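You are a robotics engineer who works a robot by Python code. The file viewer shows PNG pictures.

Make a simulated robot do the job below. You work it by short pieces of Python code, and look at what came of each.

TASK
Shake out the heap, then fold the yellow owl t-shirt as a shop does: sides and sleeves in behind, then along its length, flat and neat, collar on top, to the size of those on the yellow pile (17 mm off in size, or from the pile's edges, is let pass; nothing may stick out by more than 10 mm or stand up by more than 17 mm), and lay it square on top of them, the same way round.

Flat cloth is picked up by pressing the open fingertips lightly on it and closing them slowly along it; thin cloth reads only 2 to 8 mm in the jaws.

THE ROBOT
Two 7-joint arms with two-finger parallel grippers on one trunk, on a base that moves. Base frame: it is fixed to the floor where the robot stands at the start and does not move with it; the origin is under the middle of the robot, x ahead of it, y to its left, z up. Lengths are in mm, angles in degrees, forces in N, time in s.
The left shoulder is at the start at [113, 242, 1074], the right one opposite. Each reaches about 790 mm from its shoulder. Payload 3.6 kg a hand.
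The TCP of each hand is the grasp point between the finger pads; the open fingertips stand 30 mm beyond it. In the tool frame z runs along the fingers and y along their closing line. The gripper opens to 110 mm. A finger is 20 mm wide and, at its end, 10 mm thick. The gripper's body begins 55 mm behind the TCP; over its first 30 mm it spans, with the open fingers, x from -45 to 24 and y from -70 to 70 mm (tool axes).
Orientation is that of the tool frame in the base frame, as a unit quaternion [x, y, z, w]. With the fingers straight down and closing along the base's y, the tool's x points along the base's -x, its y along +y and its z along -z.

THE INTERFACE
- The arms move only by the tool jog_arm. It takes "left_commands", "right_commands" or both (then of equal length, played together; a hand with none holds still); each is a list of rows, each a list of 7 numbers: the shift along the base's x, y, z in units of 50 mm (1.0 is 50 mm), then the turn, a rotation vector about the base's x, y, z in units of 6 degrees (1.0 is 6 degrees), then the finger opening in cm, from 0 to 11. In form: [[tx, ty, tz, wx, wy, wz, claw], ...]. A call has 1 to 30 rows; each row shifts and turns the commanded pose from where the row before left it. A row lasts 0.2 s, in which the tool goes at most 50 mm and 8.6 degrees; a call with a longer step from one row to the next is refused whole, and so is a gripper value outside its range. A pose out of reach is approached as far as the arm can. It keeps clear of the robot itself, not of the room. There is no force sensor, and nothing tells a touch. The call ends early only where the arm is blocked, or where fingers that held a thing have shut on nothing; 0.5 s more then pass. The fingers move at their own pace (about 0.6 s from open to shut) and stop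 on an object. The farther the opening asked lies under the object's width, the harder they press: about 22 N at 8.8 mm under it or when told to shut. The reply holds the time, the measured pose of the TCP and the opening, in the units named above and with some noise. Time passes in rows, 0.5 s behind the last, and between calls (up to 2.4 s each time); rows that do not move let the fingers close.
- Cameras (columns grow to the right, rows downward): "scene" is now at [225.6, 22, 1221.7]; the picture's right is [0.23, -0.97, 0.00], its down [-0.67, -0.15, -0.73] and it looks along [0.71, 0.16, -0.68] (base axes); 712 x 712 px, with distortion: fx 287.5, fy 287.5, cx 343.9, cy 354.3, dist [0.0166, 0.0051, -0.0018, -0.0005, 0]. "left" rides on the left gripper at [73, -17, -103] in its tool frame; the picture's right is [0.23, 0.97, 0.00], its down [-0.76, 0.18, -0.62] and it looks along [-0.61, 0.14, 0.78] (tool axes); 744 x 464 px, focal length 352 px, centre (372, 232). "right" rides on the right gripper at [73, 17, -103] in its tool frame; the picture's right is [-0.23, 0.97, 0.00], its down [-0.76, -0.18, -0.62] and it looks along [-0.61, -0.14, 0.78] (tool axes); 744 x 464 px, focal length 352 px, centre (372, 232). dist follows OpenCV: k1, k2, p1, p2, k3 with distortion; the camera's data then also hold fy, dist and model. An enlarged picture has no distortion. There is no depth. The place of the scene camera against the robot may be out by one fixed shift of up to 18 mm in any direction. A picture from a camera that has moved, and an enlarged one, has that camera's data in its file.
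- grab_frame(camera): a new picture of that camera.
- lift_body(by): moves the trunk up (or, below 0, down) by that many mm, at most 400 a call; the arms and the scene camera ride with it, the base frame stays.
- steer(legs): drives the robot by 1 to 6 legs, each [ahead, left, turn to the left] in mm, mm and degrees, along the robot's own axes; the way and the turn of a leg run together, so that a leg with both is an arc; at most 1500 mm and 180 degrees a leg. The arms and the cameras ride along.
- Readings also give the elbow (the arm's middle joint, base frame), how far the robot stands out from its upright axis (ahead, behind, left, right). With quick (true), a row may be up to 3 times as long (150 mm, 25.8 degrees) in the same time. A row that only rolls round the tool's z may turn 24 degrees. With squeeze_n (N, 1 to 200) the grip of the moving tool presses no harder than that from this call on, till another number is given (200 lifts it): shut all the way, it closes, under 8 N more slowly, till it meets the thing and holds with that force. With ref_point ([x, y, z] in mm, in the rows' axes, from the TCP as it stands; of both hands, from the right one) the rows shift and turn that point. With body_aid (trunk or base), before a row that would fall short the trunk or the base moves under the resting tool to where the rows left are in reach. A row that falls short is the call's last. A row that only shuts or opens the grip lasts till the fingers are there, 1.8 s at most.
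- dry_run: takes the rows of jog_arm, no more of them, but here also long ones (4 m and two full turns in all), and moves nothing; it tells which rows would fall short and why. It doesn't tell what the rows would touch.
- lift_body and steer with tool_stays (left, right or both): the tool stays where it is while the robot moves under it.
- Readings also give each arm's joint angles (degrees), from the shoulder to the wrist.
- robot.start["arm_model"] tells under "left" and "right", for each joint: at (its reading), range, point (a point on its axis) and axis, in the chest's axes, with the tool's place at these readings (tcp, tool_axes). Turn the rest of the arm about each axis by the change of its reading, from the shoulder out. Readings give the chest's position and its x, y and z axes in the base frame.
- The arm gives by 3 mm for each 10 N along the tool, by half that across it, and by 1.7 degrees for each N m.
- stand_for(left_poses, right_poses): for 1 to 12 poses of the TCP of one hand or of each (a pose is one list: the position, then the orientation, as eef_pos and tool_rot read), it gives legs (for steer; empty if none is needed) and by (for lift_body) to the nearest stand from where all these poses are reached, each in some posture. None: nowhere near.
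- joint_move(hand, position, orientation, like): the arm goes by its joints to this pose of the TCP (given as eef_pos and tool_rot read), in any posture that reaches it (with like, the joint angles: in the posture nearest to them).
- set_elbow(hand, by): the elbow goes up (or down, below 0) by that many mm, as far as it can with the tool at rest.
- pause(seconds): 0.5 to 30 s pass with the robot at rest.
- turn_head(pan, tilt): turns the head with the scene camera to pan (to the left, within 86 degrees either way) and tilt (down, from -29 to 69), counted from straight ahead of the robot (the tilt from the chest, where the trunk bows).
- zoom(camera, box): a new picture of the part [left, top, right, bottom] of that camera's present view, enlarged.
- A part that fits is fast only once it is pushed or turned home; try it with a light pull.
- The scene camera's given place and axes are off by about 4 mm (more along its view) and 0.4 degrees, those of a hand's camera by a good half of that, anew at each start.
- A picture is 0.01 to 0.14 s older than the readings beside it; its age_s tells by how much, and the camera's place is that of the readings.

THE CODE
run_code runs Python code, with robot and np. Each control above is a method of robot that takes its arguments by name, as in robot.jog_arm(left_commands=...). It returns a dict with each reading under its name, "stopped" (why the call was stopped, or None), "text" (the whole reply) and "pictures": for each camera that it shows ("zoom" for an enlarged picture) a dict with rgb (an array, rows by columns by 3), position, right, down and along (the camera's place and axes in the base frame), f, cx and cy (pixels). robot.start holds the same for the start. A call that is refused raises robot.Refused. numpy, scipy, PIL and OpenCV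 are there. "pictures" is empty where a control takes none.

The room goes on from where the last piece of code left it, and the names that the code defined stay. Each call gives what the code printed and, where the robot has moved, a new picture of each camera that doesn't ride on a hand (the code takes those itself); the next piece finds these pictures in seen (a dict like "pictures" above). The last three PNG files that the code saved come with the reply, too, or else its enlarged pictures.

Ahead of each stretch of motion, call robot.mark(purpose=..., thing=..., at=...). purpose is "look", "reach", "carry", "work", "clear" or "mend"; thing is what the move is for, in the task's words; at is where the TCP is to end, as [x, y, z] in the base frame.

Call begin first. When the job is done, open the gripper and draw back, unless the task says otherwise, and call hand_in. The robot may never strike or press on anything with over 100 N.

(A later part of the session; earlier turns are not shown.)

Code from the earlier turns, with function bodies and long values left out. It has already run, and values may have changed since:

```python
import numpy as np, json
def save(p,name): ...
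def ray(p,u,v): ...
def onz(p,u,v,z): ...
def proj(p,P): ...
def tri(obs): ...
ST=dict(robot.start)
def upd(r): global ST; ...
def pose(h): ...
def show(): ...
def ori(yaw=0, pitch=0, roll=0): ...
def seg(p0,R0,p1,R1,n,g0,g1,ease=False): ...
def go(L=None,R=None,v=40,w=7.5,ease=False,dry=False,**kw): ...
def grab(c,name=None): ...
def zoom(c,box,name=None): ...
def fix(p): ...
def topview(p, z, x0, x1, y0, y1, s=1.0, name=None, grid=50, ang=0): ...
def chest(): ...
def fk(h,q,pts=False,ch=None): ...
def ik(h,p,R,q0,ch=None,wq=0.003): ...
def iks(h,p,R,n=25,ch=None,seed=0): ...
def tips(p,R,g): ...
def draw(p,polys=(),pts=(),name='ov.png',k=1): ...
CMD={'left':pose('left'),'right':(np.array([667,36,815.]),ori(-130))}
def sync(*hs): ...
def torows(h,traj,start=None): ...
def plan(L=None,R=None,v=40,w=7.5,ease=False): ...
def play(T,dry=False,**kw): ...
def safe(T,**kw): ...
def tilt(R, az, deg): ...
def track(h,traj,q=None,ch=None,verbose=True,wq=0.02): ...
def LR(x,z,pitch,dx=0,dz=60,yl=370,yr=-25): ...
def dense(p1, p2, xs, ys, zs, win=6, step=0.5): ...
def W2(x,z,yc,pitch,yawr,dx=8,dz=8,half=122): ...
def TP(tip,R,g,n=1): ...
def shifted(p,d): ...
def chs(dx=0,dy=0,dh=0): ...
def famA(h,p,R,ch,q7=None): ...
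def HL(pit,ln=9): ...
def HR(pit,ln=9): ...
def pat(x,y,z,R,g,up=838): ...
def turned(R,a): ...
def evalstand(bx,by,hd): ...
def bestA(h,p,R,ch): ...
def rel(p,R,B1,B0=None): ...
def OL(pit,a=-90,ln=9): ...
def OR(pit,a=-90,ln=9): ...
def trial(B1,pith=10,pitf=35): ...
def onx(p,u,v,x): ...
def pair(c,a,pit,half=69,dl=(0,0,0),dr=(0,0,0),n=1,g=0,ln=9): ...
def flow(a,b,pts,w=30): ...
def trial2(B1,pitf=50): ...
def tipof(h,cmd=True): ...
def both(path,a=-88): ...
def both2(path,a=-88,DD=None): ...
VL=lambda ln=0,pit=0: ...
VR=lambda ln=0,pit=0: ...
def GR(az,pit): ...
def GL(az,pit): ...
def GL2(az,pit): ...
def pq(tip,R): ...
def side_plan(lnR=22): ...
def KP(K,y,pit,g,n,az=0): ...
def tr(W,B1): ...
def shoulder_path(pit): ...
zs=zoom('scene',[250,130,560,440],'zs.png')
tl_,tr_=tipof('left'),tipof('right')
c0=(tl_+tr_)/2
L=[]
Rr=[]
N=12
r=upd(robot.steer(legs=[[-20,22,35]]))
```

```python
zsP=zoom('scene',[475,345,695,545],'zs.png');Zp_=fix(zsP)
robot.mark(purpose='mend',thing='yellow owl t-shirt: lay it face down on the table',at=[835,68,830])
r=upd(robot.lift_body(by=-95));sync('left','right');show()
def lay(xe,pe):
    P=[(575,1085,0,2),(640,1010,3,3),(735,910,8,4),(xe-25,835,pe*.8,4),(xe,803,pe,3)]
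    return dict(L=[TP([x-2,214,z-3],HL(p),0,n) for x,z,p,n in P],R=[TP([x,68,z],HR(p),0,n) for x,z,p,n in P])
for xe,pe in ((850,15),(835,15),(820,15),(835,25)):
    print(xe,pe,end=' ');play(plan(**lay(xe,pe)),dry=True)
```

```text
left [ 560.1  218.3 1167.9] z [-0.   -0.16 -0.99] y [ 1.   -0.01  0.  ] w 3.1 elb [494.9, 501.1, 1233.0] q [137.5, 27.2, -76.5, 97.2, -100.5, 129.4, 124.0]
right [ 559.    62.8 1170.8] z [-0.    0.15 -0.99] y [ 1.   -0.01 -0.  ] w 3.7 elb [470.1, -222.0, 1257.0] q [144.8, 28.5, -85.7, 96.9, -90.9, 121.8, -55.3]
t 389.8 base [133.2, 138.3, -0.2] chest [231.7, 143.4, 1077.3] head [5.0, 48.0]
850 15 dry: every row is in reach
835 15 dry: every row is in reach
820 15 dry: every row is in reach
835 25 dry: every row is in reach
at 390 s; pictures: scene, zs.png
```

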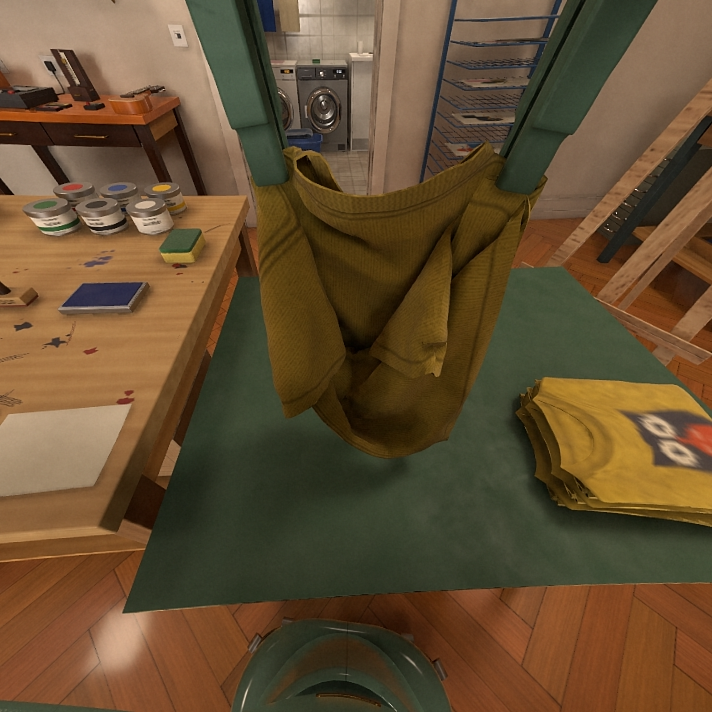

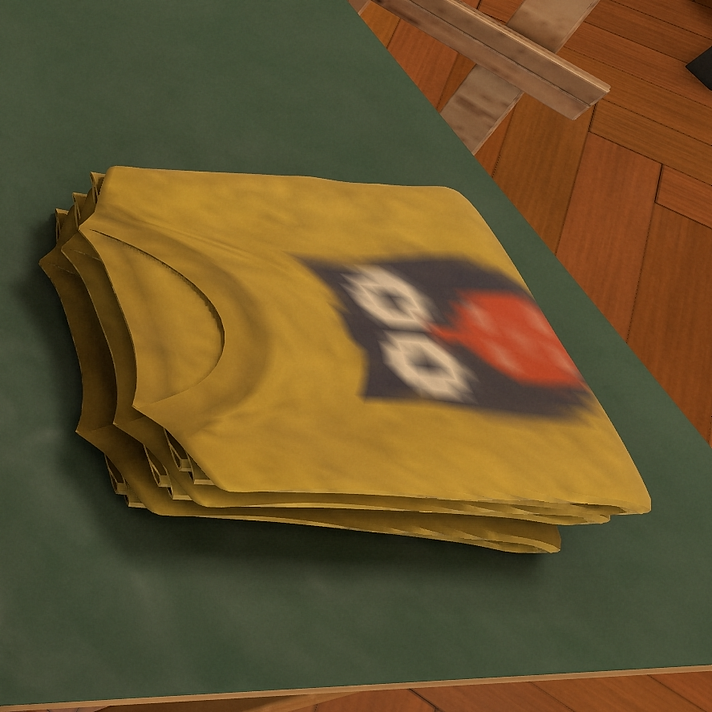

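```python
safe(plan(**lay(850,12)));show()
pl=grab('left','l.png'); pr=grab('right','r.png');zs=zoom('scene',[220,250,500,530],'zs.png')
```

```text
dry: every row is in reach
left [842.8 218.8 827.4] z [ 0.2  -0.15 -0.97] y [ 0.98 -0.    0.2 ] w 3.1 elb [562.9, 405.0, 1037.1] q [98.8, 9.2, -89.4, 47.6, -119.0, 84.3, 103.7]
right [845.4  63.2 831.9] z [ 0.2   0.16 -0.97] y [0.98 0.   0.2 ] w 4.0 elb [562.8, -117.0, 1055.0] q [102.9, 8.5, -98.8, 46.2, -107.5, 79.3, -76.4]
t 395.3 base [133.3, 138.3, -0.2] chest [232.6, 143.6, 1076.8] head [5.0, 48.0]
at 396 s; pictures: scene, l.png, r.png, zs.png
```

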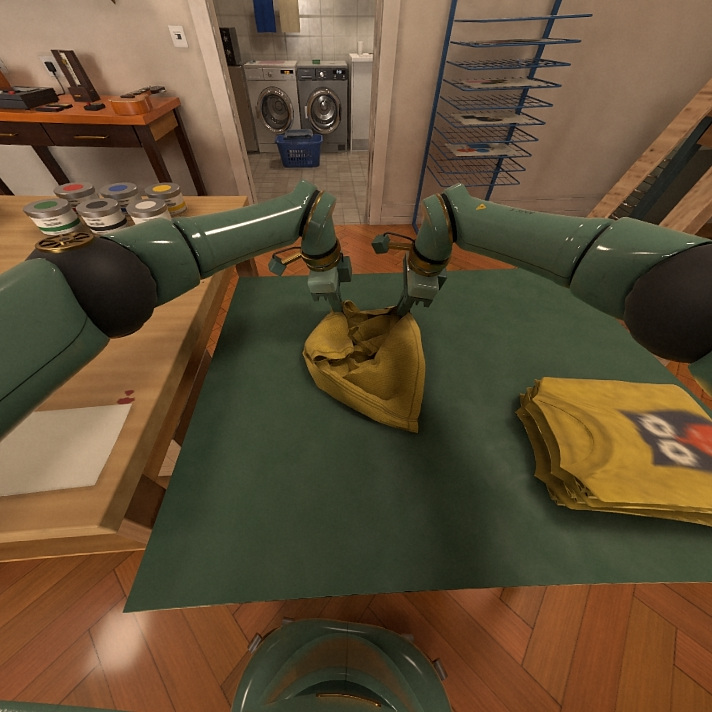

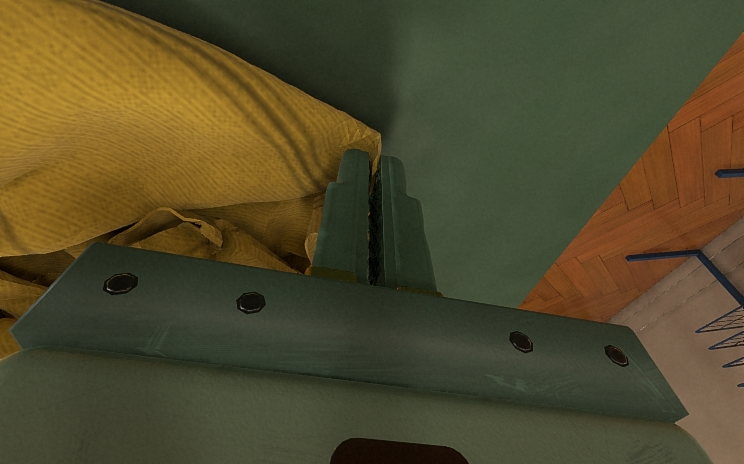

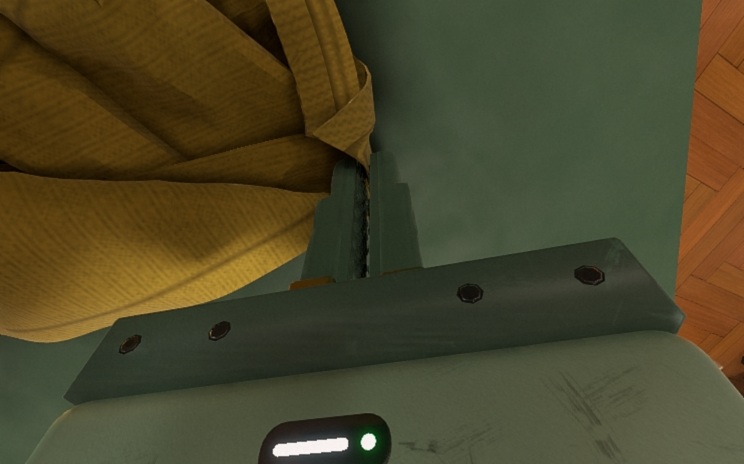

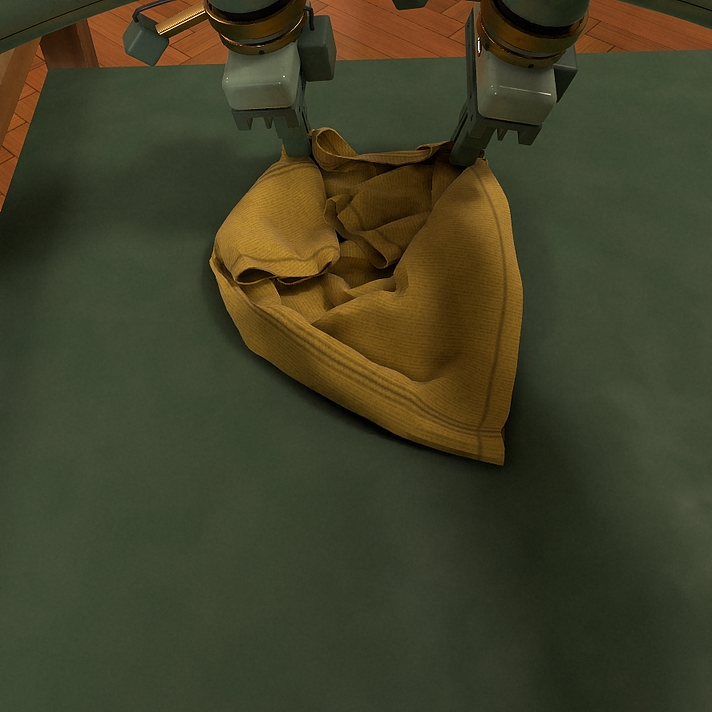

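```python
robot.mark(purpose='mend',thing='yellow owl t-shirt: let go and go for the two hem corners',at=[850,60,880])
Lw=[TP([850,214,802],HL(12),24,3),TP([856,214,850],HL(10),30,2),TP([840,216,900],HL(5),40,2)]
Rw=[TP([853,68,804],HR(12),22,3),TP([864,66,830],HR(12),30,2),TP([858,60,868],HR(8),40,2)]
safe(plan(L=Lw,R=Rw));show()
pr=grab('right','r.png');zs=zoom('scene',[290,280,460,450],'zs.png');Z=fix(zs);zs2=zoom('scene',[370,285,440,355],'zs2.png')
```

```text
dry: every row is in reach
left [838.7 220.8 927.5] z [ 0.08 -0.15 -0.98] y [1.   0.01 0.08] w 40.0 elb [565.0, 382.2, 1097.0] q [109.9, 5.0, -90.9, 37.7, -113.5, 101.8, 91.1]
right [855.1  54.7 896.1] z [ 0.14  0.16 -0.98] y [0.99 0.   0.14] w 40.0 elb [563.1, -92.1, 1087.1] q [108.9, 3.9, -99.2, 34.0, -103.4, 91.4, -89.2]
t 397.4 base [133.3, 138.3, -0.2] chest [233.0, 143.5, 1076.6] head [5.0, 48.0]
at 397 s; pictures: scene, r.png, zs.png, zs2.png
```

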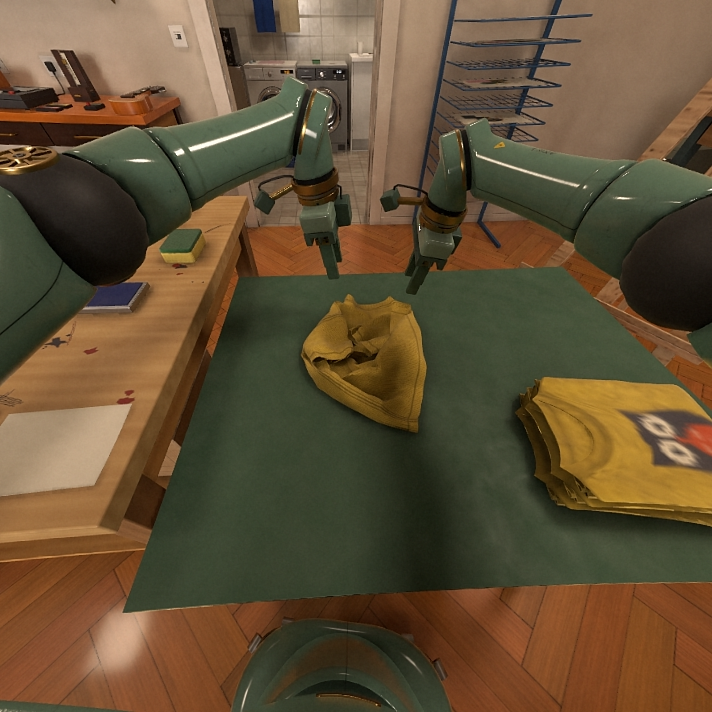

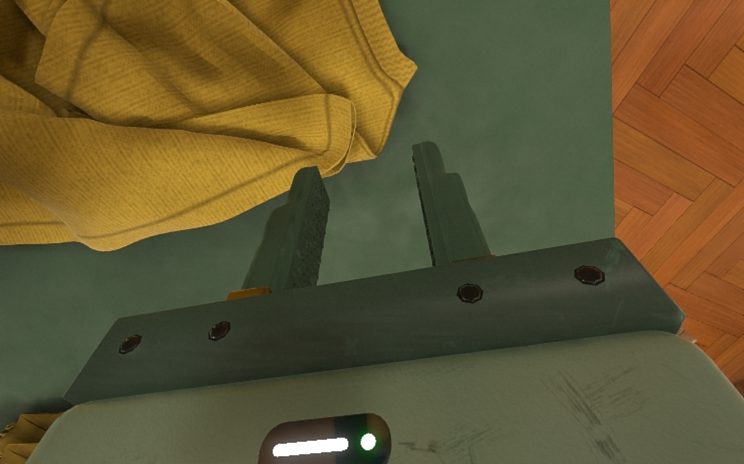

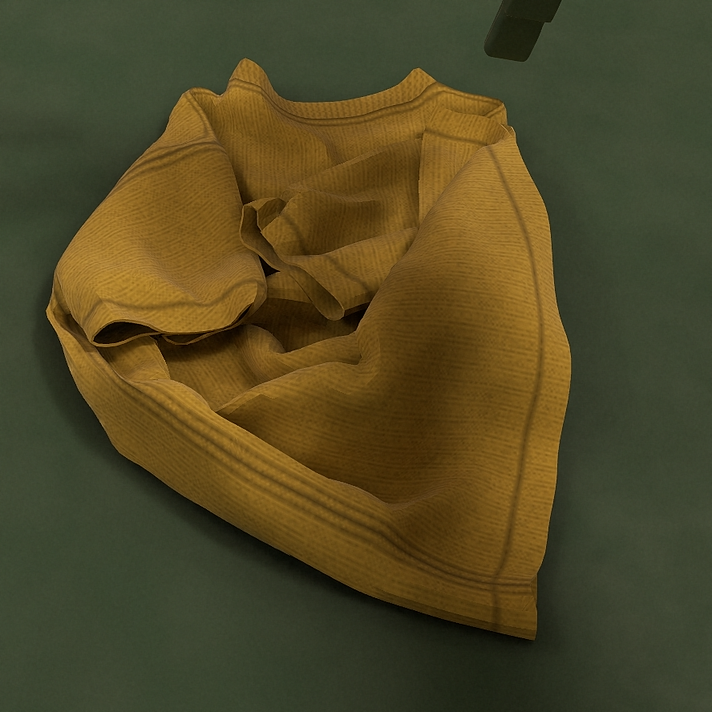

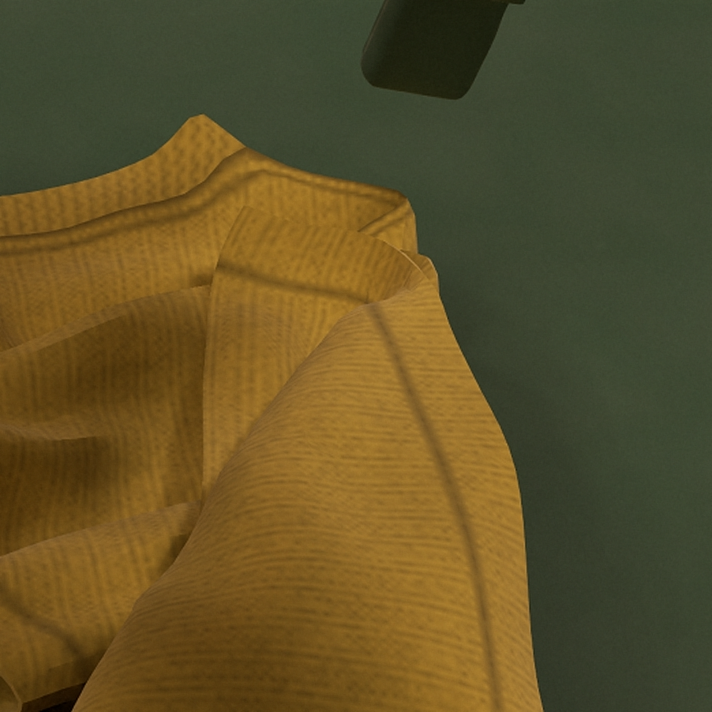

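```python
Z2=fix(zs2);zr=zoom('right',[200,60,440,220],'zr.png')
print('left hem corner',[onz(Z,u,v,788).round() for u,v in((536,639),(538,575),(440,615),(548,520))],'stitch',onz(Z,497,620,788).round())
print('tip',tri([(Z2,200,114),(pr,417,67)]),'corner',tri([(Z2,245,208),(pr,351,98)]),'sh',tri([(Z2,410,197),(pr,376,157)]))
print('loop',tri([(Z2,430,262),(pr,337,174)]),tri([(Z2,372,303),(pr,318,156)]))
print('hem mid',tri([(Z,571,360),(pr,105,250)]))
pl=grab('left','l.png')
```

```text
left hem corner [array([577.,  52., 788.]), array([604.,  49., 788.]), array([584.,  87., 788.]), array([629.,  43., 788.])] stitch [583.  66. 788.]
tip (array([898.3,  90.8, 808. ]), [0.2, 0.2]) corner (array([860.3,  83.6, 812.2]), [0.8, 0.8]) sh (array([866.4,  48.8, 812.4]), [1.2, 1.2])
loop (array([842.2,  46.1, 814.8]), [0.5, 0.5]) (array([834.2,  57.7, 809.8]), [0.4, 0.4])
hem mid (array([693.5,  33.4, 812. ]), [1.7, 1.7])
at 397 s; pictures: zr.png, l.png
```

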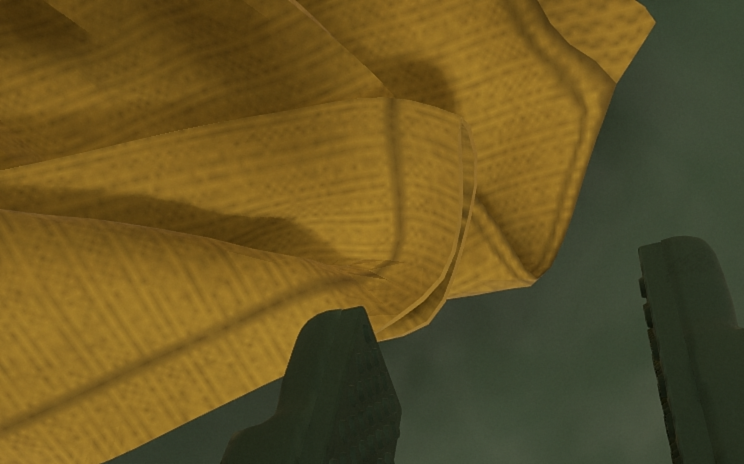

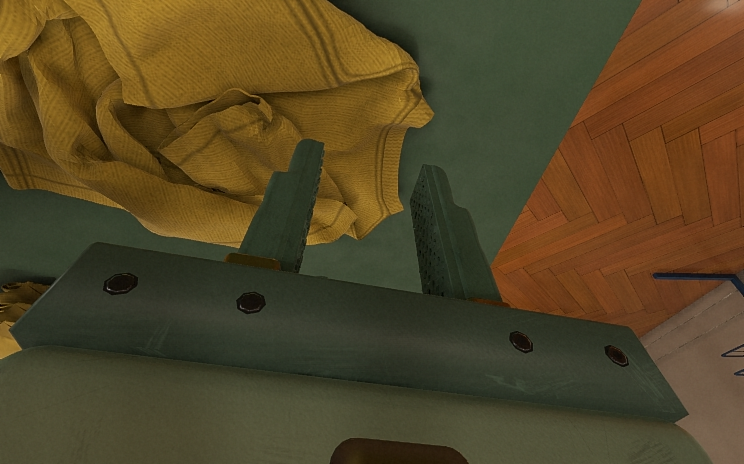

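```python
B0=ST['robot x, y, heading']
def hemgrab(pit):
    RRh=HR(pit,3)
    Rw=[TP([858,79,835],RRh,24),TP([857,79,811],RRh,24),TP([845,79,811],RRh,24)]
    RLh=tilt(tilt(ori(270),-90,3),0,10)
    Lw=[TP([700,160,900],HL(5),44),TP([592,74,830],RLh,44),TP([592,74,790],RLh,44)]
    return Lw,Rw
for dx in (0,30,45):
  for pit in (-25,-15):
    Lw,Rw=hemgrab(pit);B1=(B0[0]+dx,B0[1],B0[2]);print(dx,pit,end=' ');play(plan(L=tr(Lw,B1),R=tr(Rw,B1),v=50,w=8.4),dry=True)
```

```text
0 -25 dry: right hand would fall short: row 1, 2, 3, 4 (row 1: the arm is stretched; short by 8.0 mm and 5.0 degrees; no clear posture reaches the last pose from here; it does with the base 100.0 mm ahead and 0.0 to the left and the trunk moved by -150.0; with body_aid the robot looks for a place from which the rows are in reach)
0 -15 dry: right hand would fall short: row 1, 2, 3, 4 (row 1: the arm is stretched; short by 5.0 mm and 3.0 degrees; no clear posture reaches the last pose from here; it does with the base 100.0 mm ahead and 0.0 to the left and the trunk moved by -150.0; with body_aid the robot looks for a place from which the rows are in reach)
30 -25 dry: right hand would fall short: row 1, 2, 3, 4 (row 1: the arm is stretched; short by 5.0 mm and 4.0 degrees; no clear posture reaches the last pose from here; it does with the base 100.0 mm ahead and 0.0 to the left and the trunk moved by -150.0; with body_aid the robot looks for a place from which the rows are in reach)
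30 -15 dry: right hand would fall short: row 2, 3, 4 (row 2: the arm is stretched; short by 10.0 mm and 6.0 degrees; the last pose is in reach with the trunk moved by -100.0 mm; with body_aid the robot looks for a place from which the rows are in reach)
45 -25 dry: right hand would fall short: row 1, 2, 3, 4 (row 1: the arm is stretched; short by 5.0 mm and 4.0 degrees; the last pose is in reach with the trunk moved by -150.0 mm; with body_aid the robot looks for a place from which the rows are in reach)
45 -15 dry: right hand would fall short: row 2, 3, 4 (row 2: the arm is stretched; short by 12.0 mm and 6.0 degrees; the last pose is in reach with the trunk moved by -100.0 mm; with body_aid the robot looks for a place from which the rows are in reach)
at 397 s; pictures: scene
```

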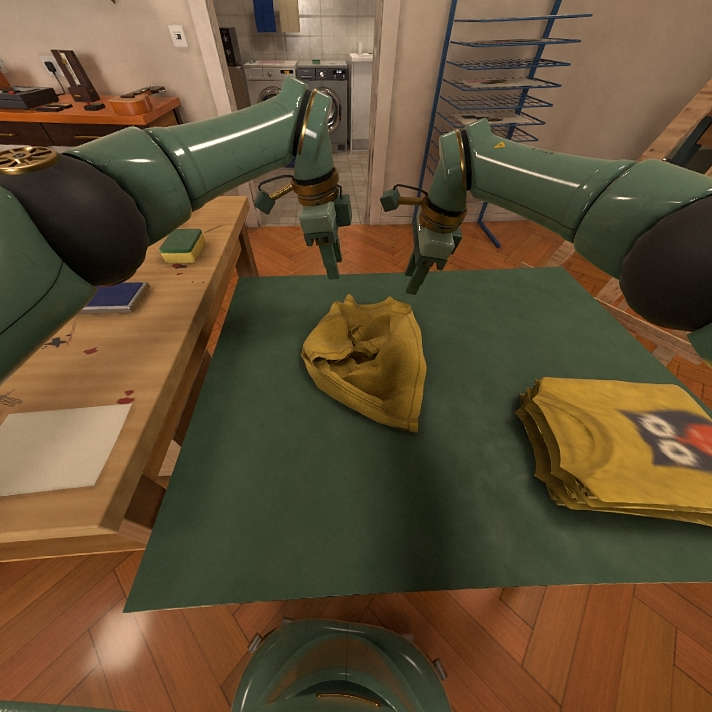

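```python
def epi(p1,uv,p2,poly,zs_):
    best=None
    for z in zs_:
        P=onz(p1,*uv,z);q=proj(p2,P)[0]
        d=min(np.linalg.norm(q-(np.array(a)+np.clip(np.dot(q-np.array(a),np.subtract(b,a))/np.dot(np.subtract(b,a),np.subtract(b,a)),0,1)*np.subtract(b,a))) for a,b in zip(poly[:-1],poly[1:]))
        if best is None or d<best[0]:best=(d,P)
    return best[1].round(1),round(best[0],1)
edge=[(337,176),(290,194),(250,210),(170,230),(125,246),(105,250),(75,241)]
st_=[(318,157),(260,185),(200,205),(140,218),(80,222)]
for uv in ((528,165),(545,210),(553,270),(571,350)): print('edge',epi(Z,uv,pr,edge,np.arange(795,850,.5)))
for uv in ((503,178),(522,225),(537,280),(542,350)): print('stitch',epi(Z,uv,pr,st_,np.arange(795,860,.5)))
def LH(a,pit,az): return tilt(turned(HL(0,0),a),az,pit)
def RH(a,pit,az): return tilt(turned(HR(0,0),a),az,pit)
for aR0,aR1 in ((90,0),(70,0),(-90,-150)):
    Lw=[TP([680,170,900],LH(-45,5,90),44),TP([592,66,830],LH(-90,8,90),44),TP([592,66,792],LH(-90,8,90),44),TP([560,130,860],LH(-120,10,60),0),TP([480,240,850],LH(-155,12,20),0),TP([420,290,800],LH(-180,12,0),0)]
    Rw=[TP([820,25,870],RH(aR0/2,20,90),40),TP([795,35,845],RH(aR0,30,90),40),TP([795,55,822],RH(aR0,30,90),40),TP([720,20,880],RH(aR0*.67+aR1*.33,28,60),0),TP([560,30,870],RH(aR0*.28+aR1*.72,24,20),0),TP([420,72,805],RH(aR1,20,0),0)]
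    T=plan(L=Lw,R=Rw,v=50,w=8.4);print(aR0,len(T['left']),end=' ');play(T,dry=True)
```

```text
edge (array([794.3,  45. , 832.5]), np.float64(0.0))
edge (array([785.9,  34.1, 812.5]), np.float64(5.6))
edge (array([763.7,  29. , 795. ]), np.float64(3.3))
edge (array([702.7,  30. , 808.5]), np.float64(5.2))
stitch (array([753.9,  63.9, 859. ]), np.float64(0.0))
stitch (array([764.1,  48.4, 822.5]), np.float64(4.9))
stitch (array([752.6,  38.2, 799. ]), np.float64(8.8))
stitch (array([713.4,  38.7, 795. ]), np.float64(7.9))
90 26 dry: left hand would fall short: row 23, 24, 25, 26 (row 23: joint 4 at its end (1 is at the shoulder); short by 21.0 mm and 5.0 degrees; the last pose is in reach with the trunk moved by 100.0 mm; with body_aid the robot looks for a place from which the rows are in reach)
right hand would fall short: row 12, 23, 24, 25, 26 (row 12: joint 7 at its end (1 is at the shoulder); short by 2.0 mm and 3.0 degrees; the last pose is in reach with the trunk moved by 200.0 mm; with body_aid the robot looks for a place from which the rows are in reach)
70 26 dry: left hand would fall short: row 23, 24, 25, 26 (row 23: joint 4 at its end (1 is at the shoulder); short by 21.0 mm and 5.0 degrees; the last pose is in reach with the trunk moved by 100.0 mm; with body_aid the robot looks for a place from which the rows are in reach)
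right hand would fall short: row 23, 24, 25, 26 (row 23: joint 4 at its end (1 is at the shoulder); short by 31.0 mm and 4.0 degrees; the last pose is in reach with the trunk moved by 200.0 mm; with body_aid the robot looks for a place from which the rows are in reach)
-90 26 dry: left hand would fall short: row 23, 24, 25, 26 (row 23: joint 4 at its end (1 is at the shoulder); short by 21.0 mm and 5.0 degrees; the last pose is in reach with the trunk moved by 100.0 mm; with body_aid the robot looks for a place from which the rows are in reach)
right hand would fall short: row 23, 24, 25, 26 (row 23: joint 4 at its end (1 is at the shoulder); short by 31.0 mm and 3.0 degrees; the last pose is in reach with the trunk moved by 200.0 mm; with body_aid the robot looks for a place from which the rows are in reach)
at 397 s; pictures: scene
```

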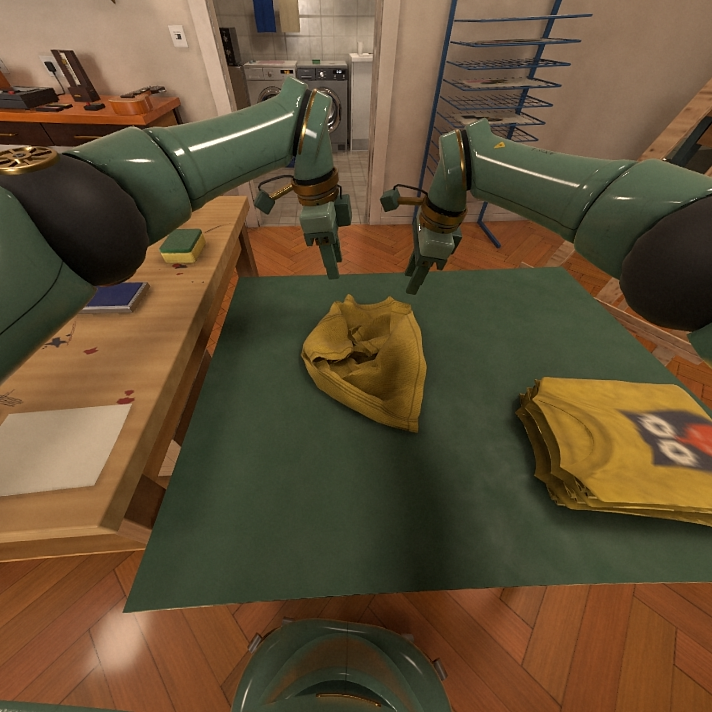

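```python
zl=zoom('left',[0,100,420,360],'zl.png')
for z in (800,812,824,836):
    P=[onz(Z,u,v,z) for u,v in ((515,135),(528,165),(545,210),(553,270),(571,350))]
    print(z,np.round(P)[:, :2].tolist())
draw(zl,polys=[np.array([onz(Z,u,v,z) for z in (800,812,824,836)]) for u,v in ((528,165),(545,210),(553,270),(571,350))],pts=[onz(Z,u,v,z) for u,v in ((528,165),(545,210),(553,270),(571,350)) for z in (800,812,824,836)],name='ov.png')
```

```text
800 [[856.0, 41.0], [832.0, 36.0], [800.0, 30.0], [759.0, 30.0], [710.0, 27.0]]
812 [[841.0, 44.0], [818.0, 39.0], [786.0, 34.0], [747.0, 34.0], [700.0, 31.0]]
824 [[826.0, 47.0], [804.0, 43.0], [773.0, 37.0], [735.0, 38.0], [689.0, 35.0]]
836 [[811.0, 50.0], [790.0, 46.0], [760.0, 41.0], [723.0, 41.0], [679.0, 38.0]]
at 397 s; pictures: zl.png, ov.png
```

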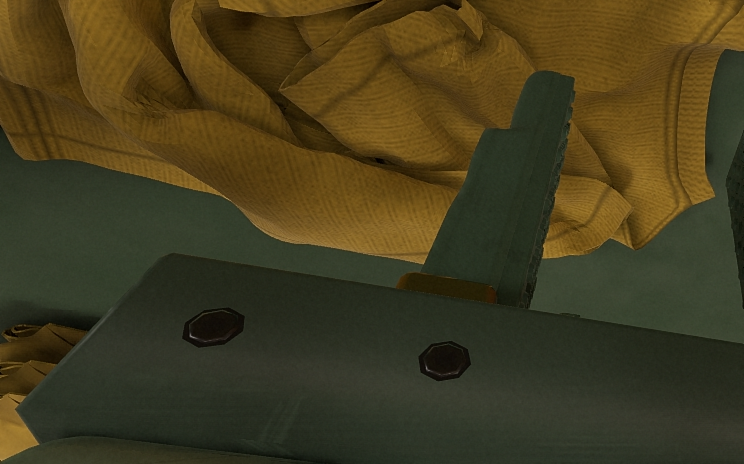

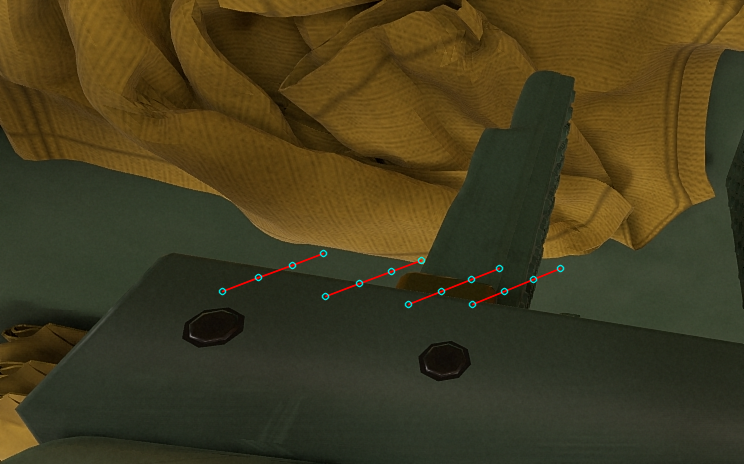

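```python
robot.mark(purpose='mend',thing='hem of the yellow owl t-shirt: grip it to straighten the shirt',at=[592,66,850])
RLg=LH(-90,5,90);RRg=RH(72,35,80)
Lw=[TP([700,160,905],LH(-45,5,90),44),TP([592,68,835],RLg,42)]
Rw=[TP([825,25,872],RH(36,20,60),36),TP([793,22,830],RRg,30)]
T=plan(L=Lw,R=Rw,v=45,w=8.4);print(len(T['left']));safe(T);show()
pl=grab('left','l.png');pr=grab('right','r.png')
```

```text
12
dry: every row is in reach
left [592.9  65.6 863.4] z [-0.    0.09 -1.  ] y [ 0.   -1.   -0.09] w 43.1 elb [560.0, 331.0, 1102.8] q [112.0, -4.4, -100.8, 86.0, -114.1, 102.0, 57.8]
right [791.1   5.2 853.6] z [ 0.1   0.57 -0.82] y [0.27 0.77 0.57] w 31.0 elb [523.1, -249.0, 1033.8] q [97.0, 33.7, -87.3, 70.0, -88.9, 72.8, -154.2]
t 400.2 base [133.3, 138.3, -0.2] chest [233.1, 143.6, 1076.7] head [5.0, 48.0]
at 400 s; pictures: scene, l.png, r.png
```

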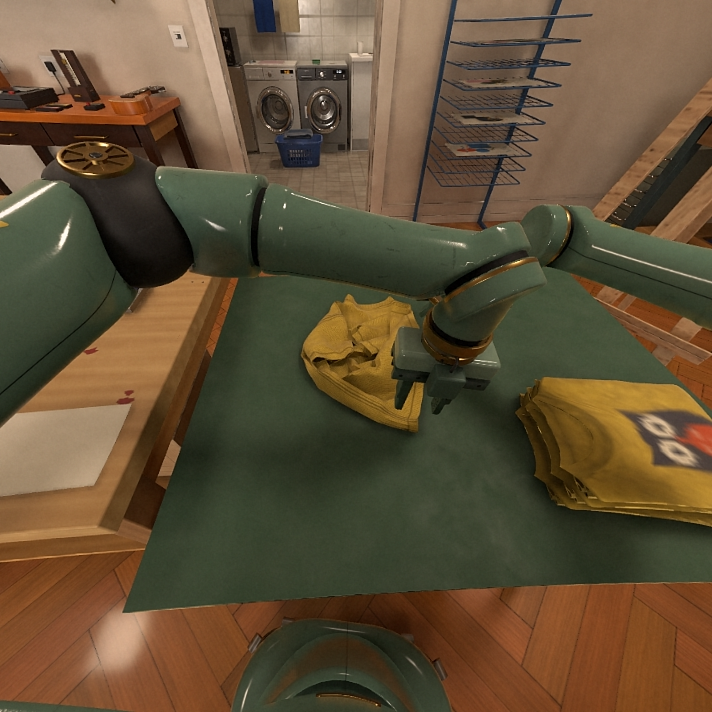

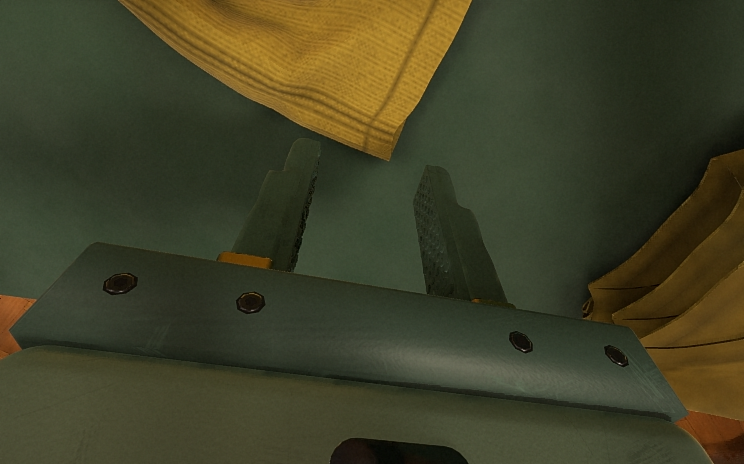

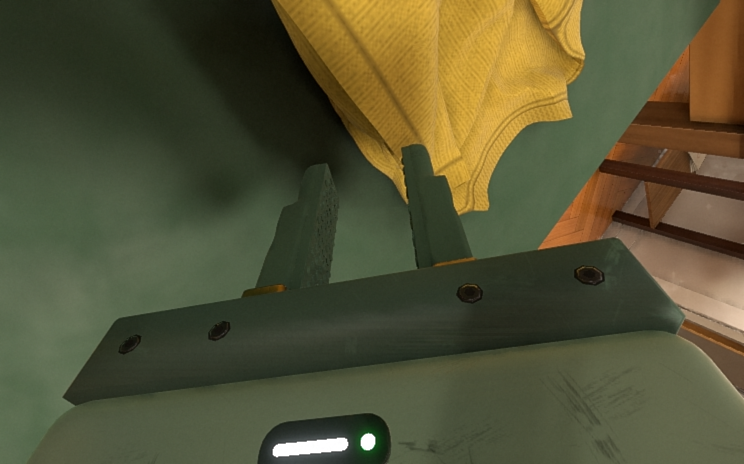

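```python
print('L corner',[onz(pl,u,v,786).round() for u,v in((389,160),(404,121),(437,70),(330,140))],tri([(Z,536,639),(pl,389,160)]))
zr=zoom('right',[240,0,500,220],'zr.png');print(pr['position'])
edge=[(272,0),(310,70),(340,108),(372,138),(395,155)]
for uv in ((528,165),(545,210),(553,270)): print('edge',epi(Z,uv,pr,edge,np.arange(786,850,.5)))
st_=[(335,0),(365,60),(395,100),(420,138),(437,158)]
for uv in ((503,178),(522,225),(537,280)): print('stitch',epi(Z,uv,pr,st_,np.arange(786,860,.5)))
```

```text
L corner [array([579.,  58., 786.]), array([603.,  57., 786.]), array([631.,  49., 786.]), array([582.,  93., 786.])] (array([578.3,  55. , 785.3]), [3.5, 3.5])
[717.  -20.  953.7]
edge (array([805.5,  42.3, 823. ]), np.float64(11.0))
edge (array([782.7,  35. , 815.5]), np.float64(0.3))
edge (array([751.3,  32.7, 807.5]), np.float64(0.2))
stitch (array([797.4,  54.4, 821. ]), np.float64(0.1))
stitch (array([763. ,  48.7, 823.5]), np.float64(0.1))
stitch (array([732.7,  43.9, 819.5]), np.float64(21.4))
at 400 s; pictures: zr.png
```

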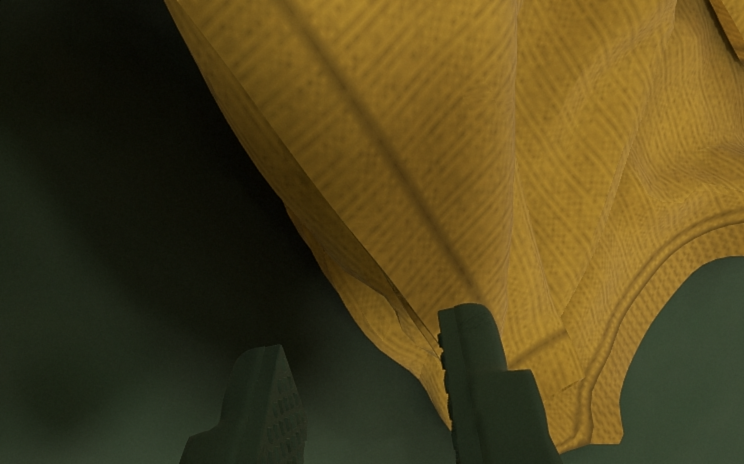

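```python
Lw=[TP([593,66,797],RLg,36,2),TP([593,66,784],RLg,36,2),TP([593,66,784],RLg,36,1),TP([593,78,783.5],RLg,12,5),TP([593,78,783.5],RLg,0,2),TP([593,78,783.5],RLg,0,2),TP([593,80,825],RLg,0,3)]
Rw=[TP([787,34,808.5],RRg,30,2),TP([787,52,809],RRg,30,2),TP([787,56,816],RRg,30,1),TP([787,56,816],RRg,12,5),TP([787,56,816],RRg,0,2),TP([787,56,816],RRg,0,2),TP([775,52,865],RRg,0,3)]
safe(plan(L=Lw,R=Rw));show()
pl=grab('left','l.png');pr=grab('right','r.png')
```

```text
dry: every row is in reach
left [594.   77.8 853.3] z [ 0.    0.09 -1.  ] y [ 0.01 -1.   -0.09] w 6.5 elb [562.1, 343.0, 1099.2] q [111.3, -2.2, -101.7, 88.5, -114.7, 100.4, 59.0]
right [772.8  35.2 888. ] z [ 0.1   0.57 -0.82] y [0.28 0.77 0.57] w 4.7 elb [524.1, -248.9, 1049.9] q [100.3, 33.8, -87.1, 77.4, -91.3, 73.0, -145.0]
t 409.3 base [133.3, 138.3, -0.2] chest [233.1, 143.4, 1076.6] head [5.0, 48.0]
at 410 s; pictures: scene, l.png, r.png
```

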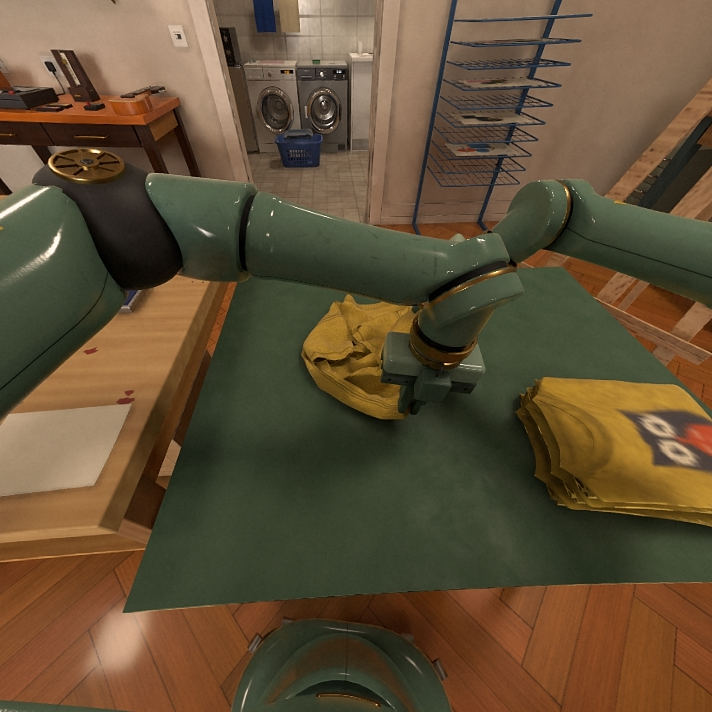

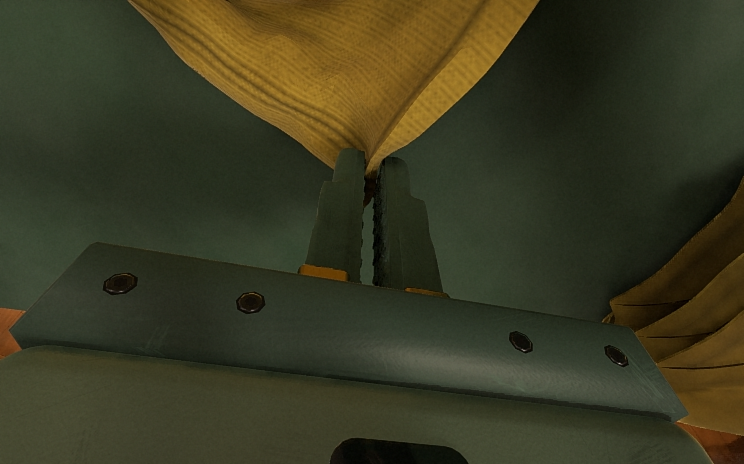

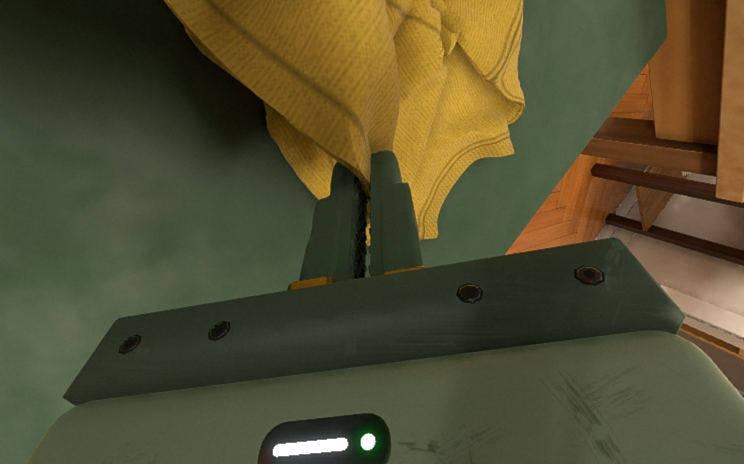

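```python
robot.mark(purpose='mend',thing='hem of the yellow owl t-shirt: draw the shirt straight',at=[425,84,830])
L=[];Rr=[];N=15
tl_,tr_=tipof('left'),tipof('right');c0=(tl_+tr_)/2;d0=tl_-tr_;a0=np.degrees(np.arctan2(d0[1],d0[0]));h0=np.linalg.norm(d0[:2])/2;print(a0,h0)
for k in range(1,N+1):
    s=k/N;e=s*s*(3-2*s)*0.6+0.4*s
    c=c0*(1-e)+np.array([525,184,850])*e;c[2]+=35*np.sin(np.pi*s)
    a=np.radians(a0*(1-e)+90*e);u=np.array([np.cos(a),np.sin(a),0])*(h0*(1-e)+97*e);dz=np.array([0,0,d0[2]/2*(1-e)-1.5*e])
    L.append(TP(c+u+dz,LH(-90-88*e,5+5*e,90-90*e),0));Rr.append(TP(c-u-dz,RH(72*(1-e),35-15*e,80*(1-e)),0))
T=plan(L=L,R=Rr,w=8.5,v=48);print(len(T['left']));safe(T);show()
ps=grab('scene','s.png')
r=upd(robot.steer(legs=[[-95,0,0]]));print(r['stopped']);sync('left','right');show()
zs=zoom('scene',[220,240,480,500],'zs.png')
```

```text
171.2538377374448 92.07062506576133
15
dry: every row is in reach
left [521.4 281.2 876.7] z [ 0.18  0.   -0.98] y [-0.98 -0.04 -0.18] w 2.5 elb [502.1, 555.2, 1156.7] q [126.8, 38.0, -113.5, 140.9, -122.5, 86.5, -10.4]
right [516.3  87.5 878.5] z [ 0.34  0.   -0.94] y [0.94 0.   0.34] w 4.7 elb [552.0, -182.0, 1094.7] q [110.4, 20.5, -97.5, 137.4, -145.2, 111.7, -9.3]
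t 413.0 base [133.3, 138.3, -0.2] chest [233.1, 143.7, 1076.3] head [5.0, 48.0]
None
left [425.5 282.1 876.2] z [ 0.18  0.   -0.98] y [-0.98 -0.04 -0.18] w 2.5 elb [405.9, 555.1, 1156.8] q [126.7, 37.9, -113.5, 141.0, -122.6, 86.6, -10.2]
right [421.6  88.3 878.4] z [ 0.34  0.01 -0.94] y [0.94 0.01 0.34] w 4.7 elb [457.1, -180.9, 1094.9] q [110.4, 20.6, -97.4, 137.4, -145.2, 111.6, -9.4]
t 414.8 base [42.7, 144.1, -0.1] chest [138.4, 144.0, 1076.4] head [5.0, 48.0]
at 415 s; pictures: scene, s.png, zs.png
```

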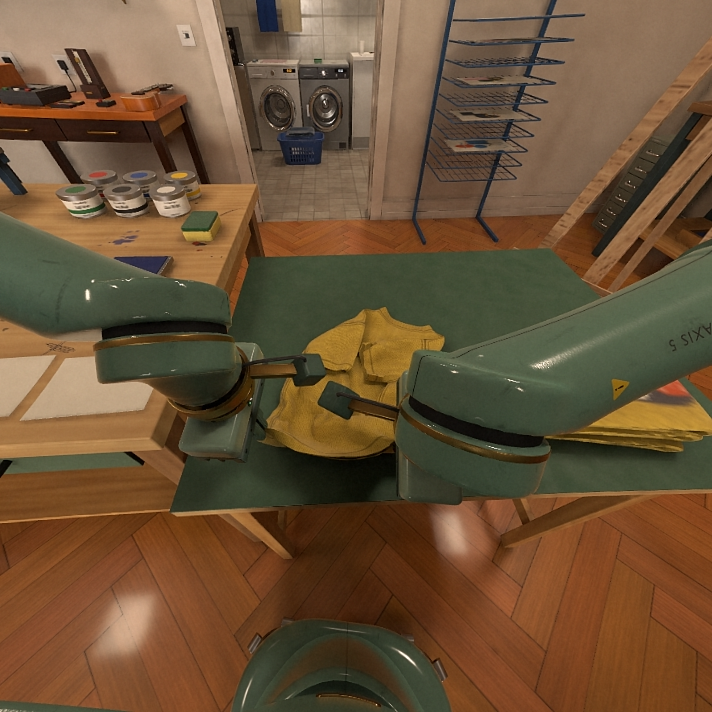

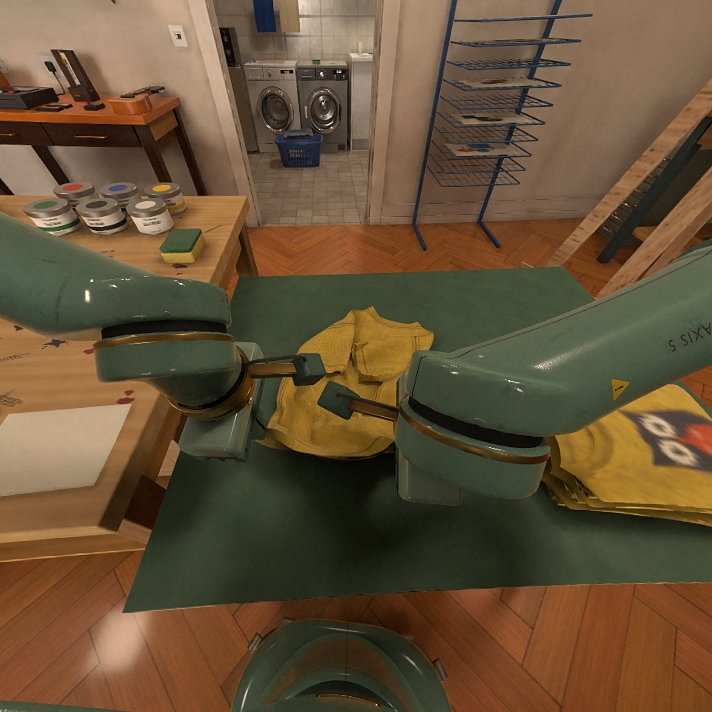

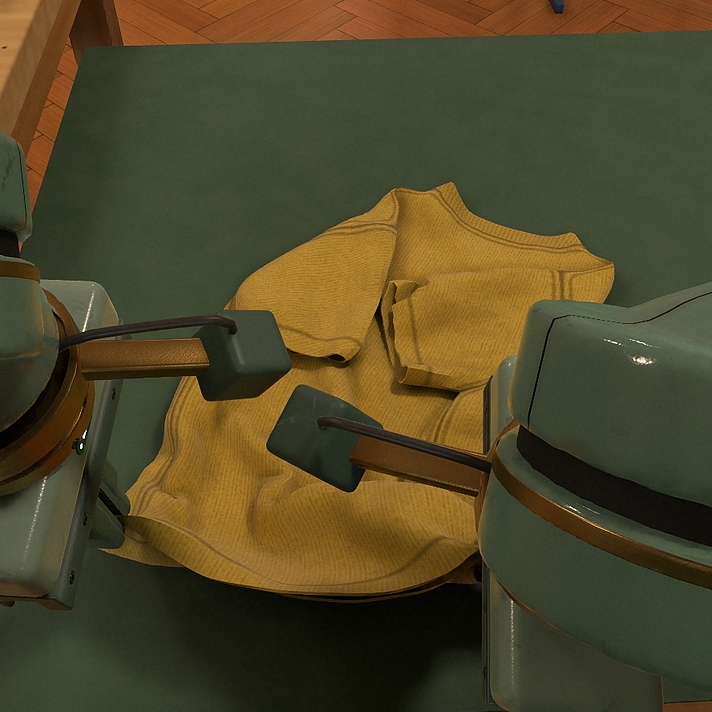

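```python
Z=fix(zs);topview(Z,790,380,900,-100,360,1.5,'top.png')
pl=grab('left','l.png');pr=grab('right','r.png')
```

```text
at 415 s; pictures: top.png, l.png, r.png
```

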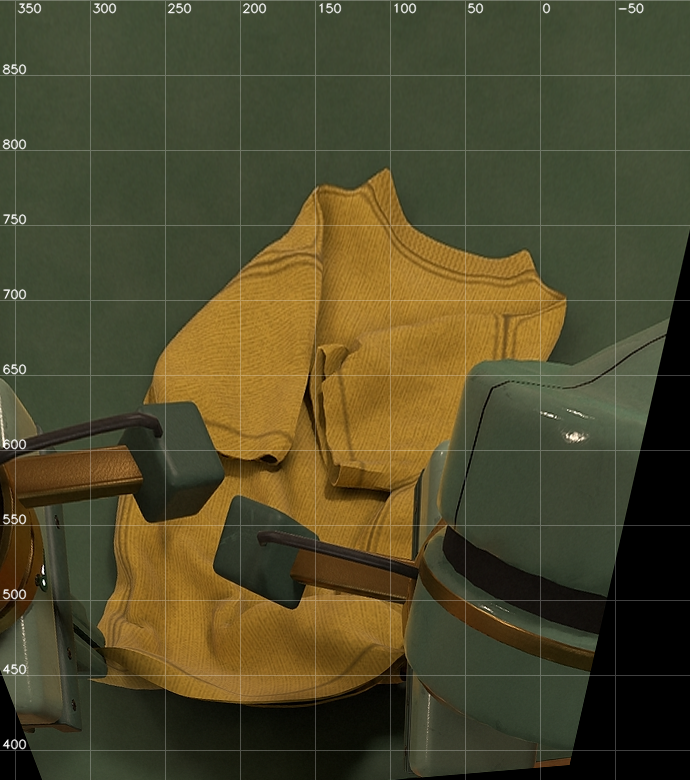

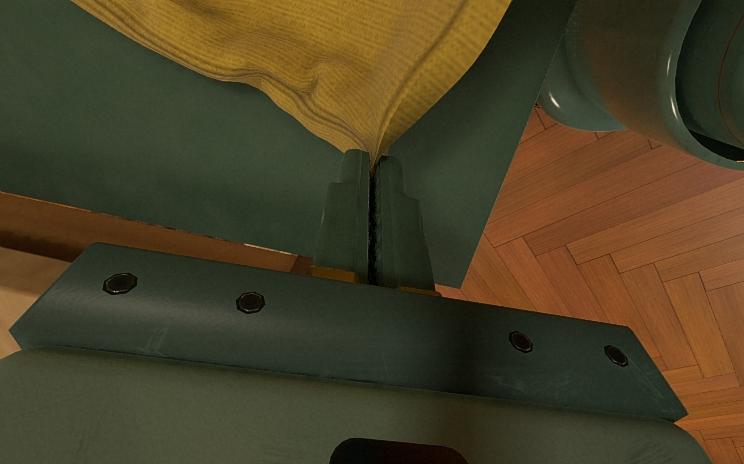

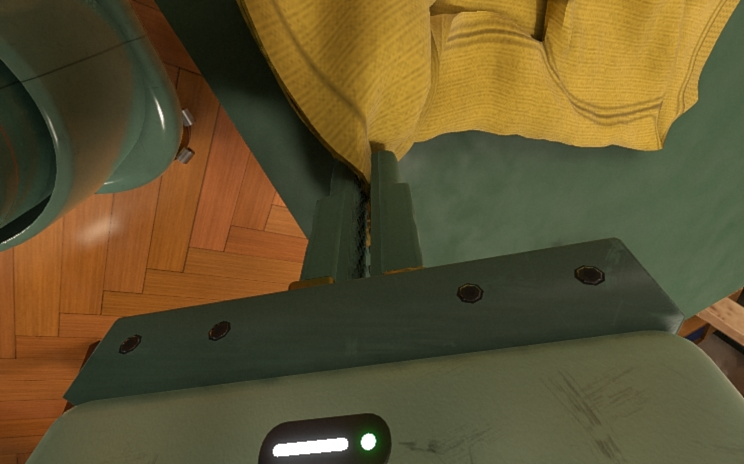

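```python
import linecache
ks=[k for k in linecache.cache if k.startswith('code')]
ks.sort(key=lambda k:int(k[4:]) if k[4:].isdigit() else 0)
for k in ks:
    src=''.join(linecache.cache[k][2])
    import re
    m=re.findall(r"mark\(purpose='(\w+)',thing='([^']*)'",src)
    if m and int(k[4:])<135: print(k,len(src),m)
```

```text
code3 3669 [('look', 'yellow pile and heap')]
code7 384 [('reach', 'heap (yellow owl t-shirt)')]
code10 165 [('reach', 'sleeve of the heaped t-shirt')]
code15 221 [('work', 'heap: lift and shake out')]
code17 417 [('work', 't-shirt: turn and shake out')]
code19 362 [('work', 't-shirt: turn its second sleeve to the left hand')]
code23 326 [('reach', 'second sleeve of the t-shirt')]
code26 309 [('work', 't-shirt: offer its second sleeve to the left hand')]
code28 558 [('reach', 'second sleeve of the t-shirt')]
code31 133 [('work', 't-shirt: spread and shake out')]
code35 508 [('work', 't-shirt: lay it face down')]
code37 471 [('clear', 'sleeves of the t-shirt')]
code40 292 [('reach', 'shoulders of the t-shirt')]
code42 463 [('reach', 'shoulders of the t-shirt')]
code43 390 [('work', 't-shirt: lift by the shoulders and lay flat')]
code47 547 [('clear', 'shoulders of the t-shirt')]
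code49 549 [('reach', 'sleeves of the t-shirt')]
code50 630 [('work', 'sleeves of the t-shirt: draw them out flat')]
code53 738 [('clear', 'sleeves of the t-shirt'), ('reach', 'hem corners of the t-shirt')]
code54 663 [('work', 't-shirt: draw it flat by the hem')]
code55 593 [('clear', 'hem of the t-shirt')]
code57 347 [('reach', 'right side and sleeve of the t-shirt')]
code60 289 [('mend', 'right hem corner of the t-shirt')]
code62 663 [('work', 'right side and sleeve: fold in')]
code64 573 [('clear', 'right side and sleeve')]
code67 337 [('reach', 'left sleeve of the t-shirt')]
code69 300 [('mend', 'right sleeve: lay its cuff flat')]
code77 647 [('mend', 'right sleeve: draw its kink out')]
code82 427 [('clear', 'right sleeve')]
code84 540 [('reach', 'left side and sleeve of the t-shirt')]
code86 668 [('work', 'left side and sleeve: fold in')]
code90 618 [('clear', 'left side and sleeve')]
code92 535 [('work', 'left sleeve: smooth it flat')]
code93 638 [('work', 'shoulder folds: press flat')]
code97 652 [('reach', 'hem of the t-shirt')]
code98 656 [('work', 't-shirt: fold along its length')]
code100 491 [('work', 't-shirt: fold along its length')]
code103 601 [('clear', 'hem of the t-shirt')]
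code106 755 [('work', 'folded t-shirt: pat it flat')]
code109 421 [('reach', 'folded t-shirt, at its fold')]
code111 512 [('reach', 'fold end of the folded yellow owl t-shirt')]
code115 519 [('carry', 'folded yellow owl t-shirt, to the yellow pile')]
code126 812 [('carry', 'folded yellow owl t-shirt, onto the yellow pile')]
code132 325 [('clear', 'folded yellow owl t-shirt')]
at 415 s; pictures: none, as the robot has not moved
```

```python
robot.mark(purpose='mend',thing='hem of the yellow owl t-shirt: set it down',at=[420,60,900])
Rl,Rr=CMD['left'][1],CMD['right'][1];tl_,tr_=tipof('left'),tipof('right')
Lw=[TP([420,283,800],Rl,0,3),TP([418,283,798],Rl,20,3),TP([412,285,840],Rl,26,2),TP([470,280,900],LH(-150,5,0),30,2)]
Rw=[TP([420,80,808],Rr,0,3),TP([418,80,805],Rr,22,3),TP([408,78,845],Rr,28,2),TP([470,30,905],RH(-8,10,0),34,2)]
T=plan(L=Lw,R=Rw,v=45,w=8.4)
safe(T)
r=upd(robot.steer(legs=[[90,0,0]]));print(r['stopped']);sync('left','right')
robot.mark(purpose='mend',thing='shoulders of the yellow owl t-shirt: grip them to hang it straight',at=[705,-25,890])
T=plan(L=[TP([715,150,875],LH(-90,0,90),30)],R=[TP([705,-20,860],RH(-20,8,160),36)],v=45,w=8.4,ease=True)
safe(T);show()
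pl=grab('left','l.png');pr=grab('right','r.png');zs=zoom('scene',[250,290,510,550],'zs.png')
```

```text
dry: left hand would fall short: row 8 (row 8: joint 4 at its end (1 is at the shoulder); short by 11.0 mm and 0.0 degrees; another posture of the arm reaches the last pose; with body_aid the robot looks for a place from which the rows are in reach)
Traceback (most recent call last):
  File "code202", line 6, in <module>
    safe(T)
    ~~~~^^^
  File "code14", line 42, in safe
    if not play(T,dry=True): raise RuntimeError('dry run falls short')
                             ^^^^^^^^^^^^^^^^^^^^^^^^^^^^^^^^^^^^^^^^^
RuntimeError: dry run falls short
at 415 s; pictures: scene
```

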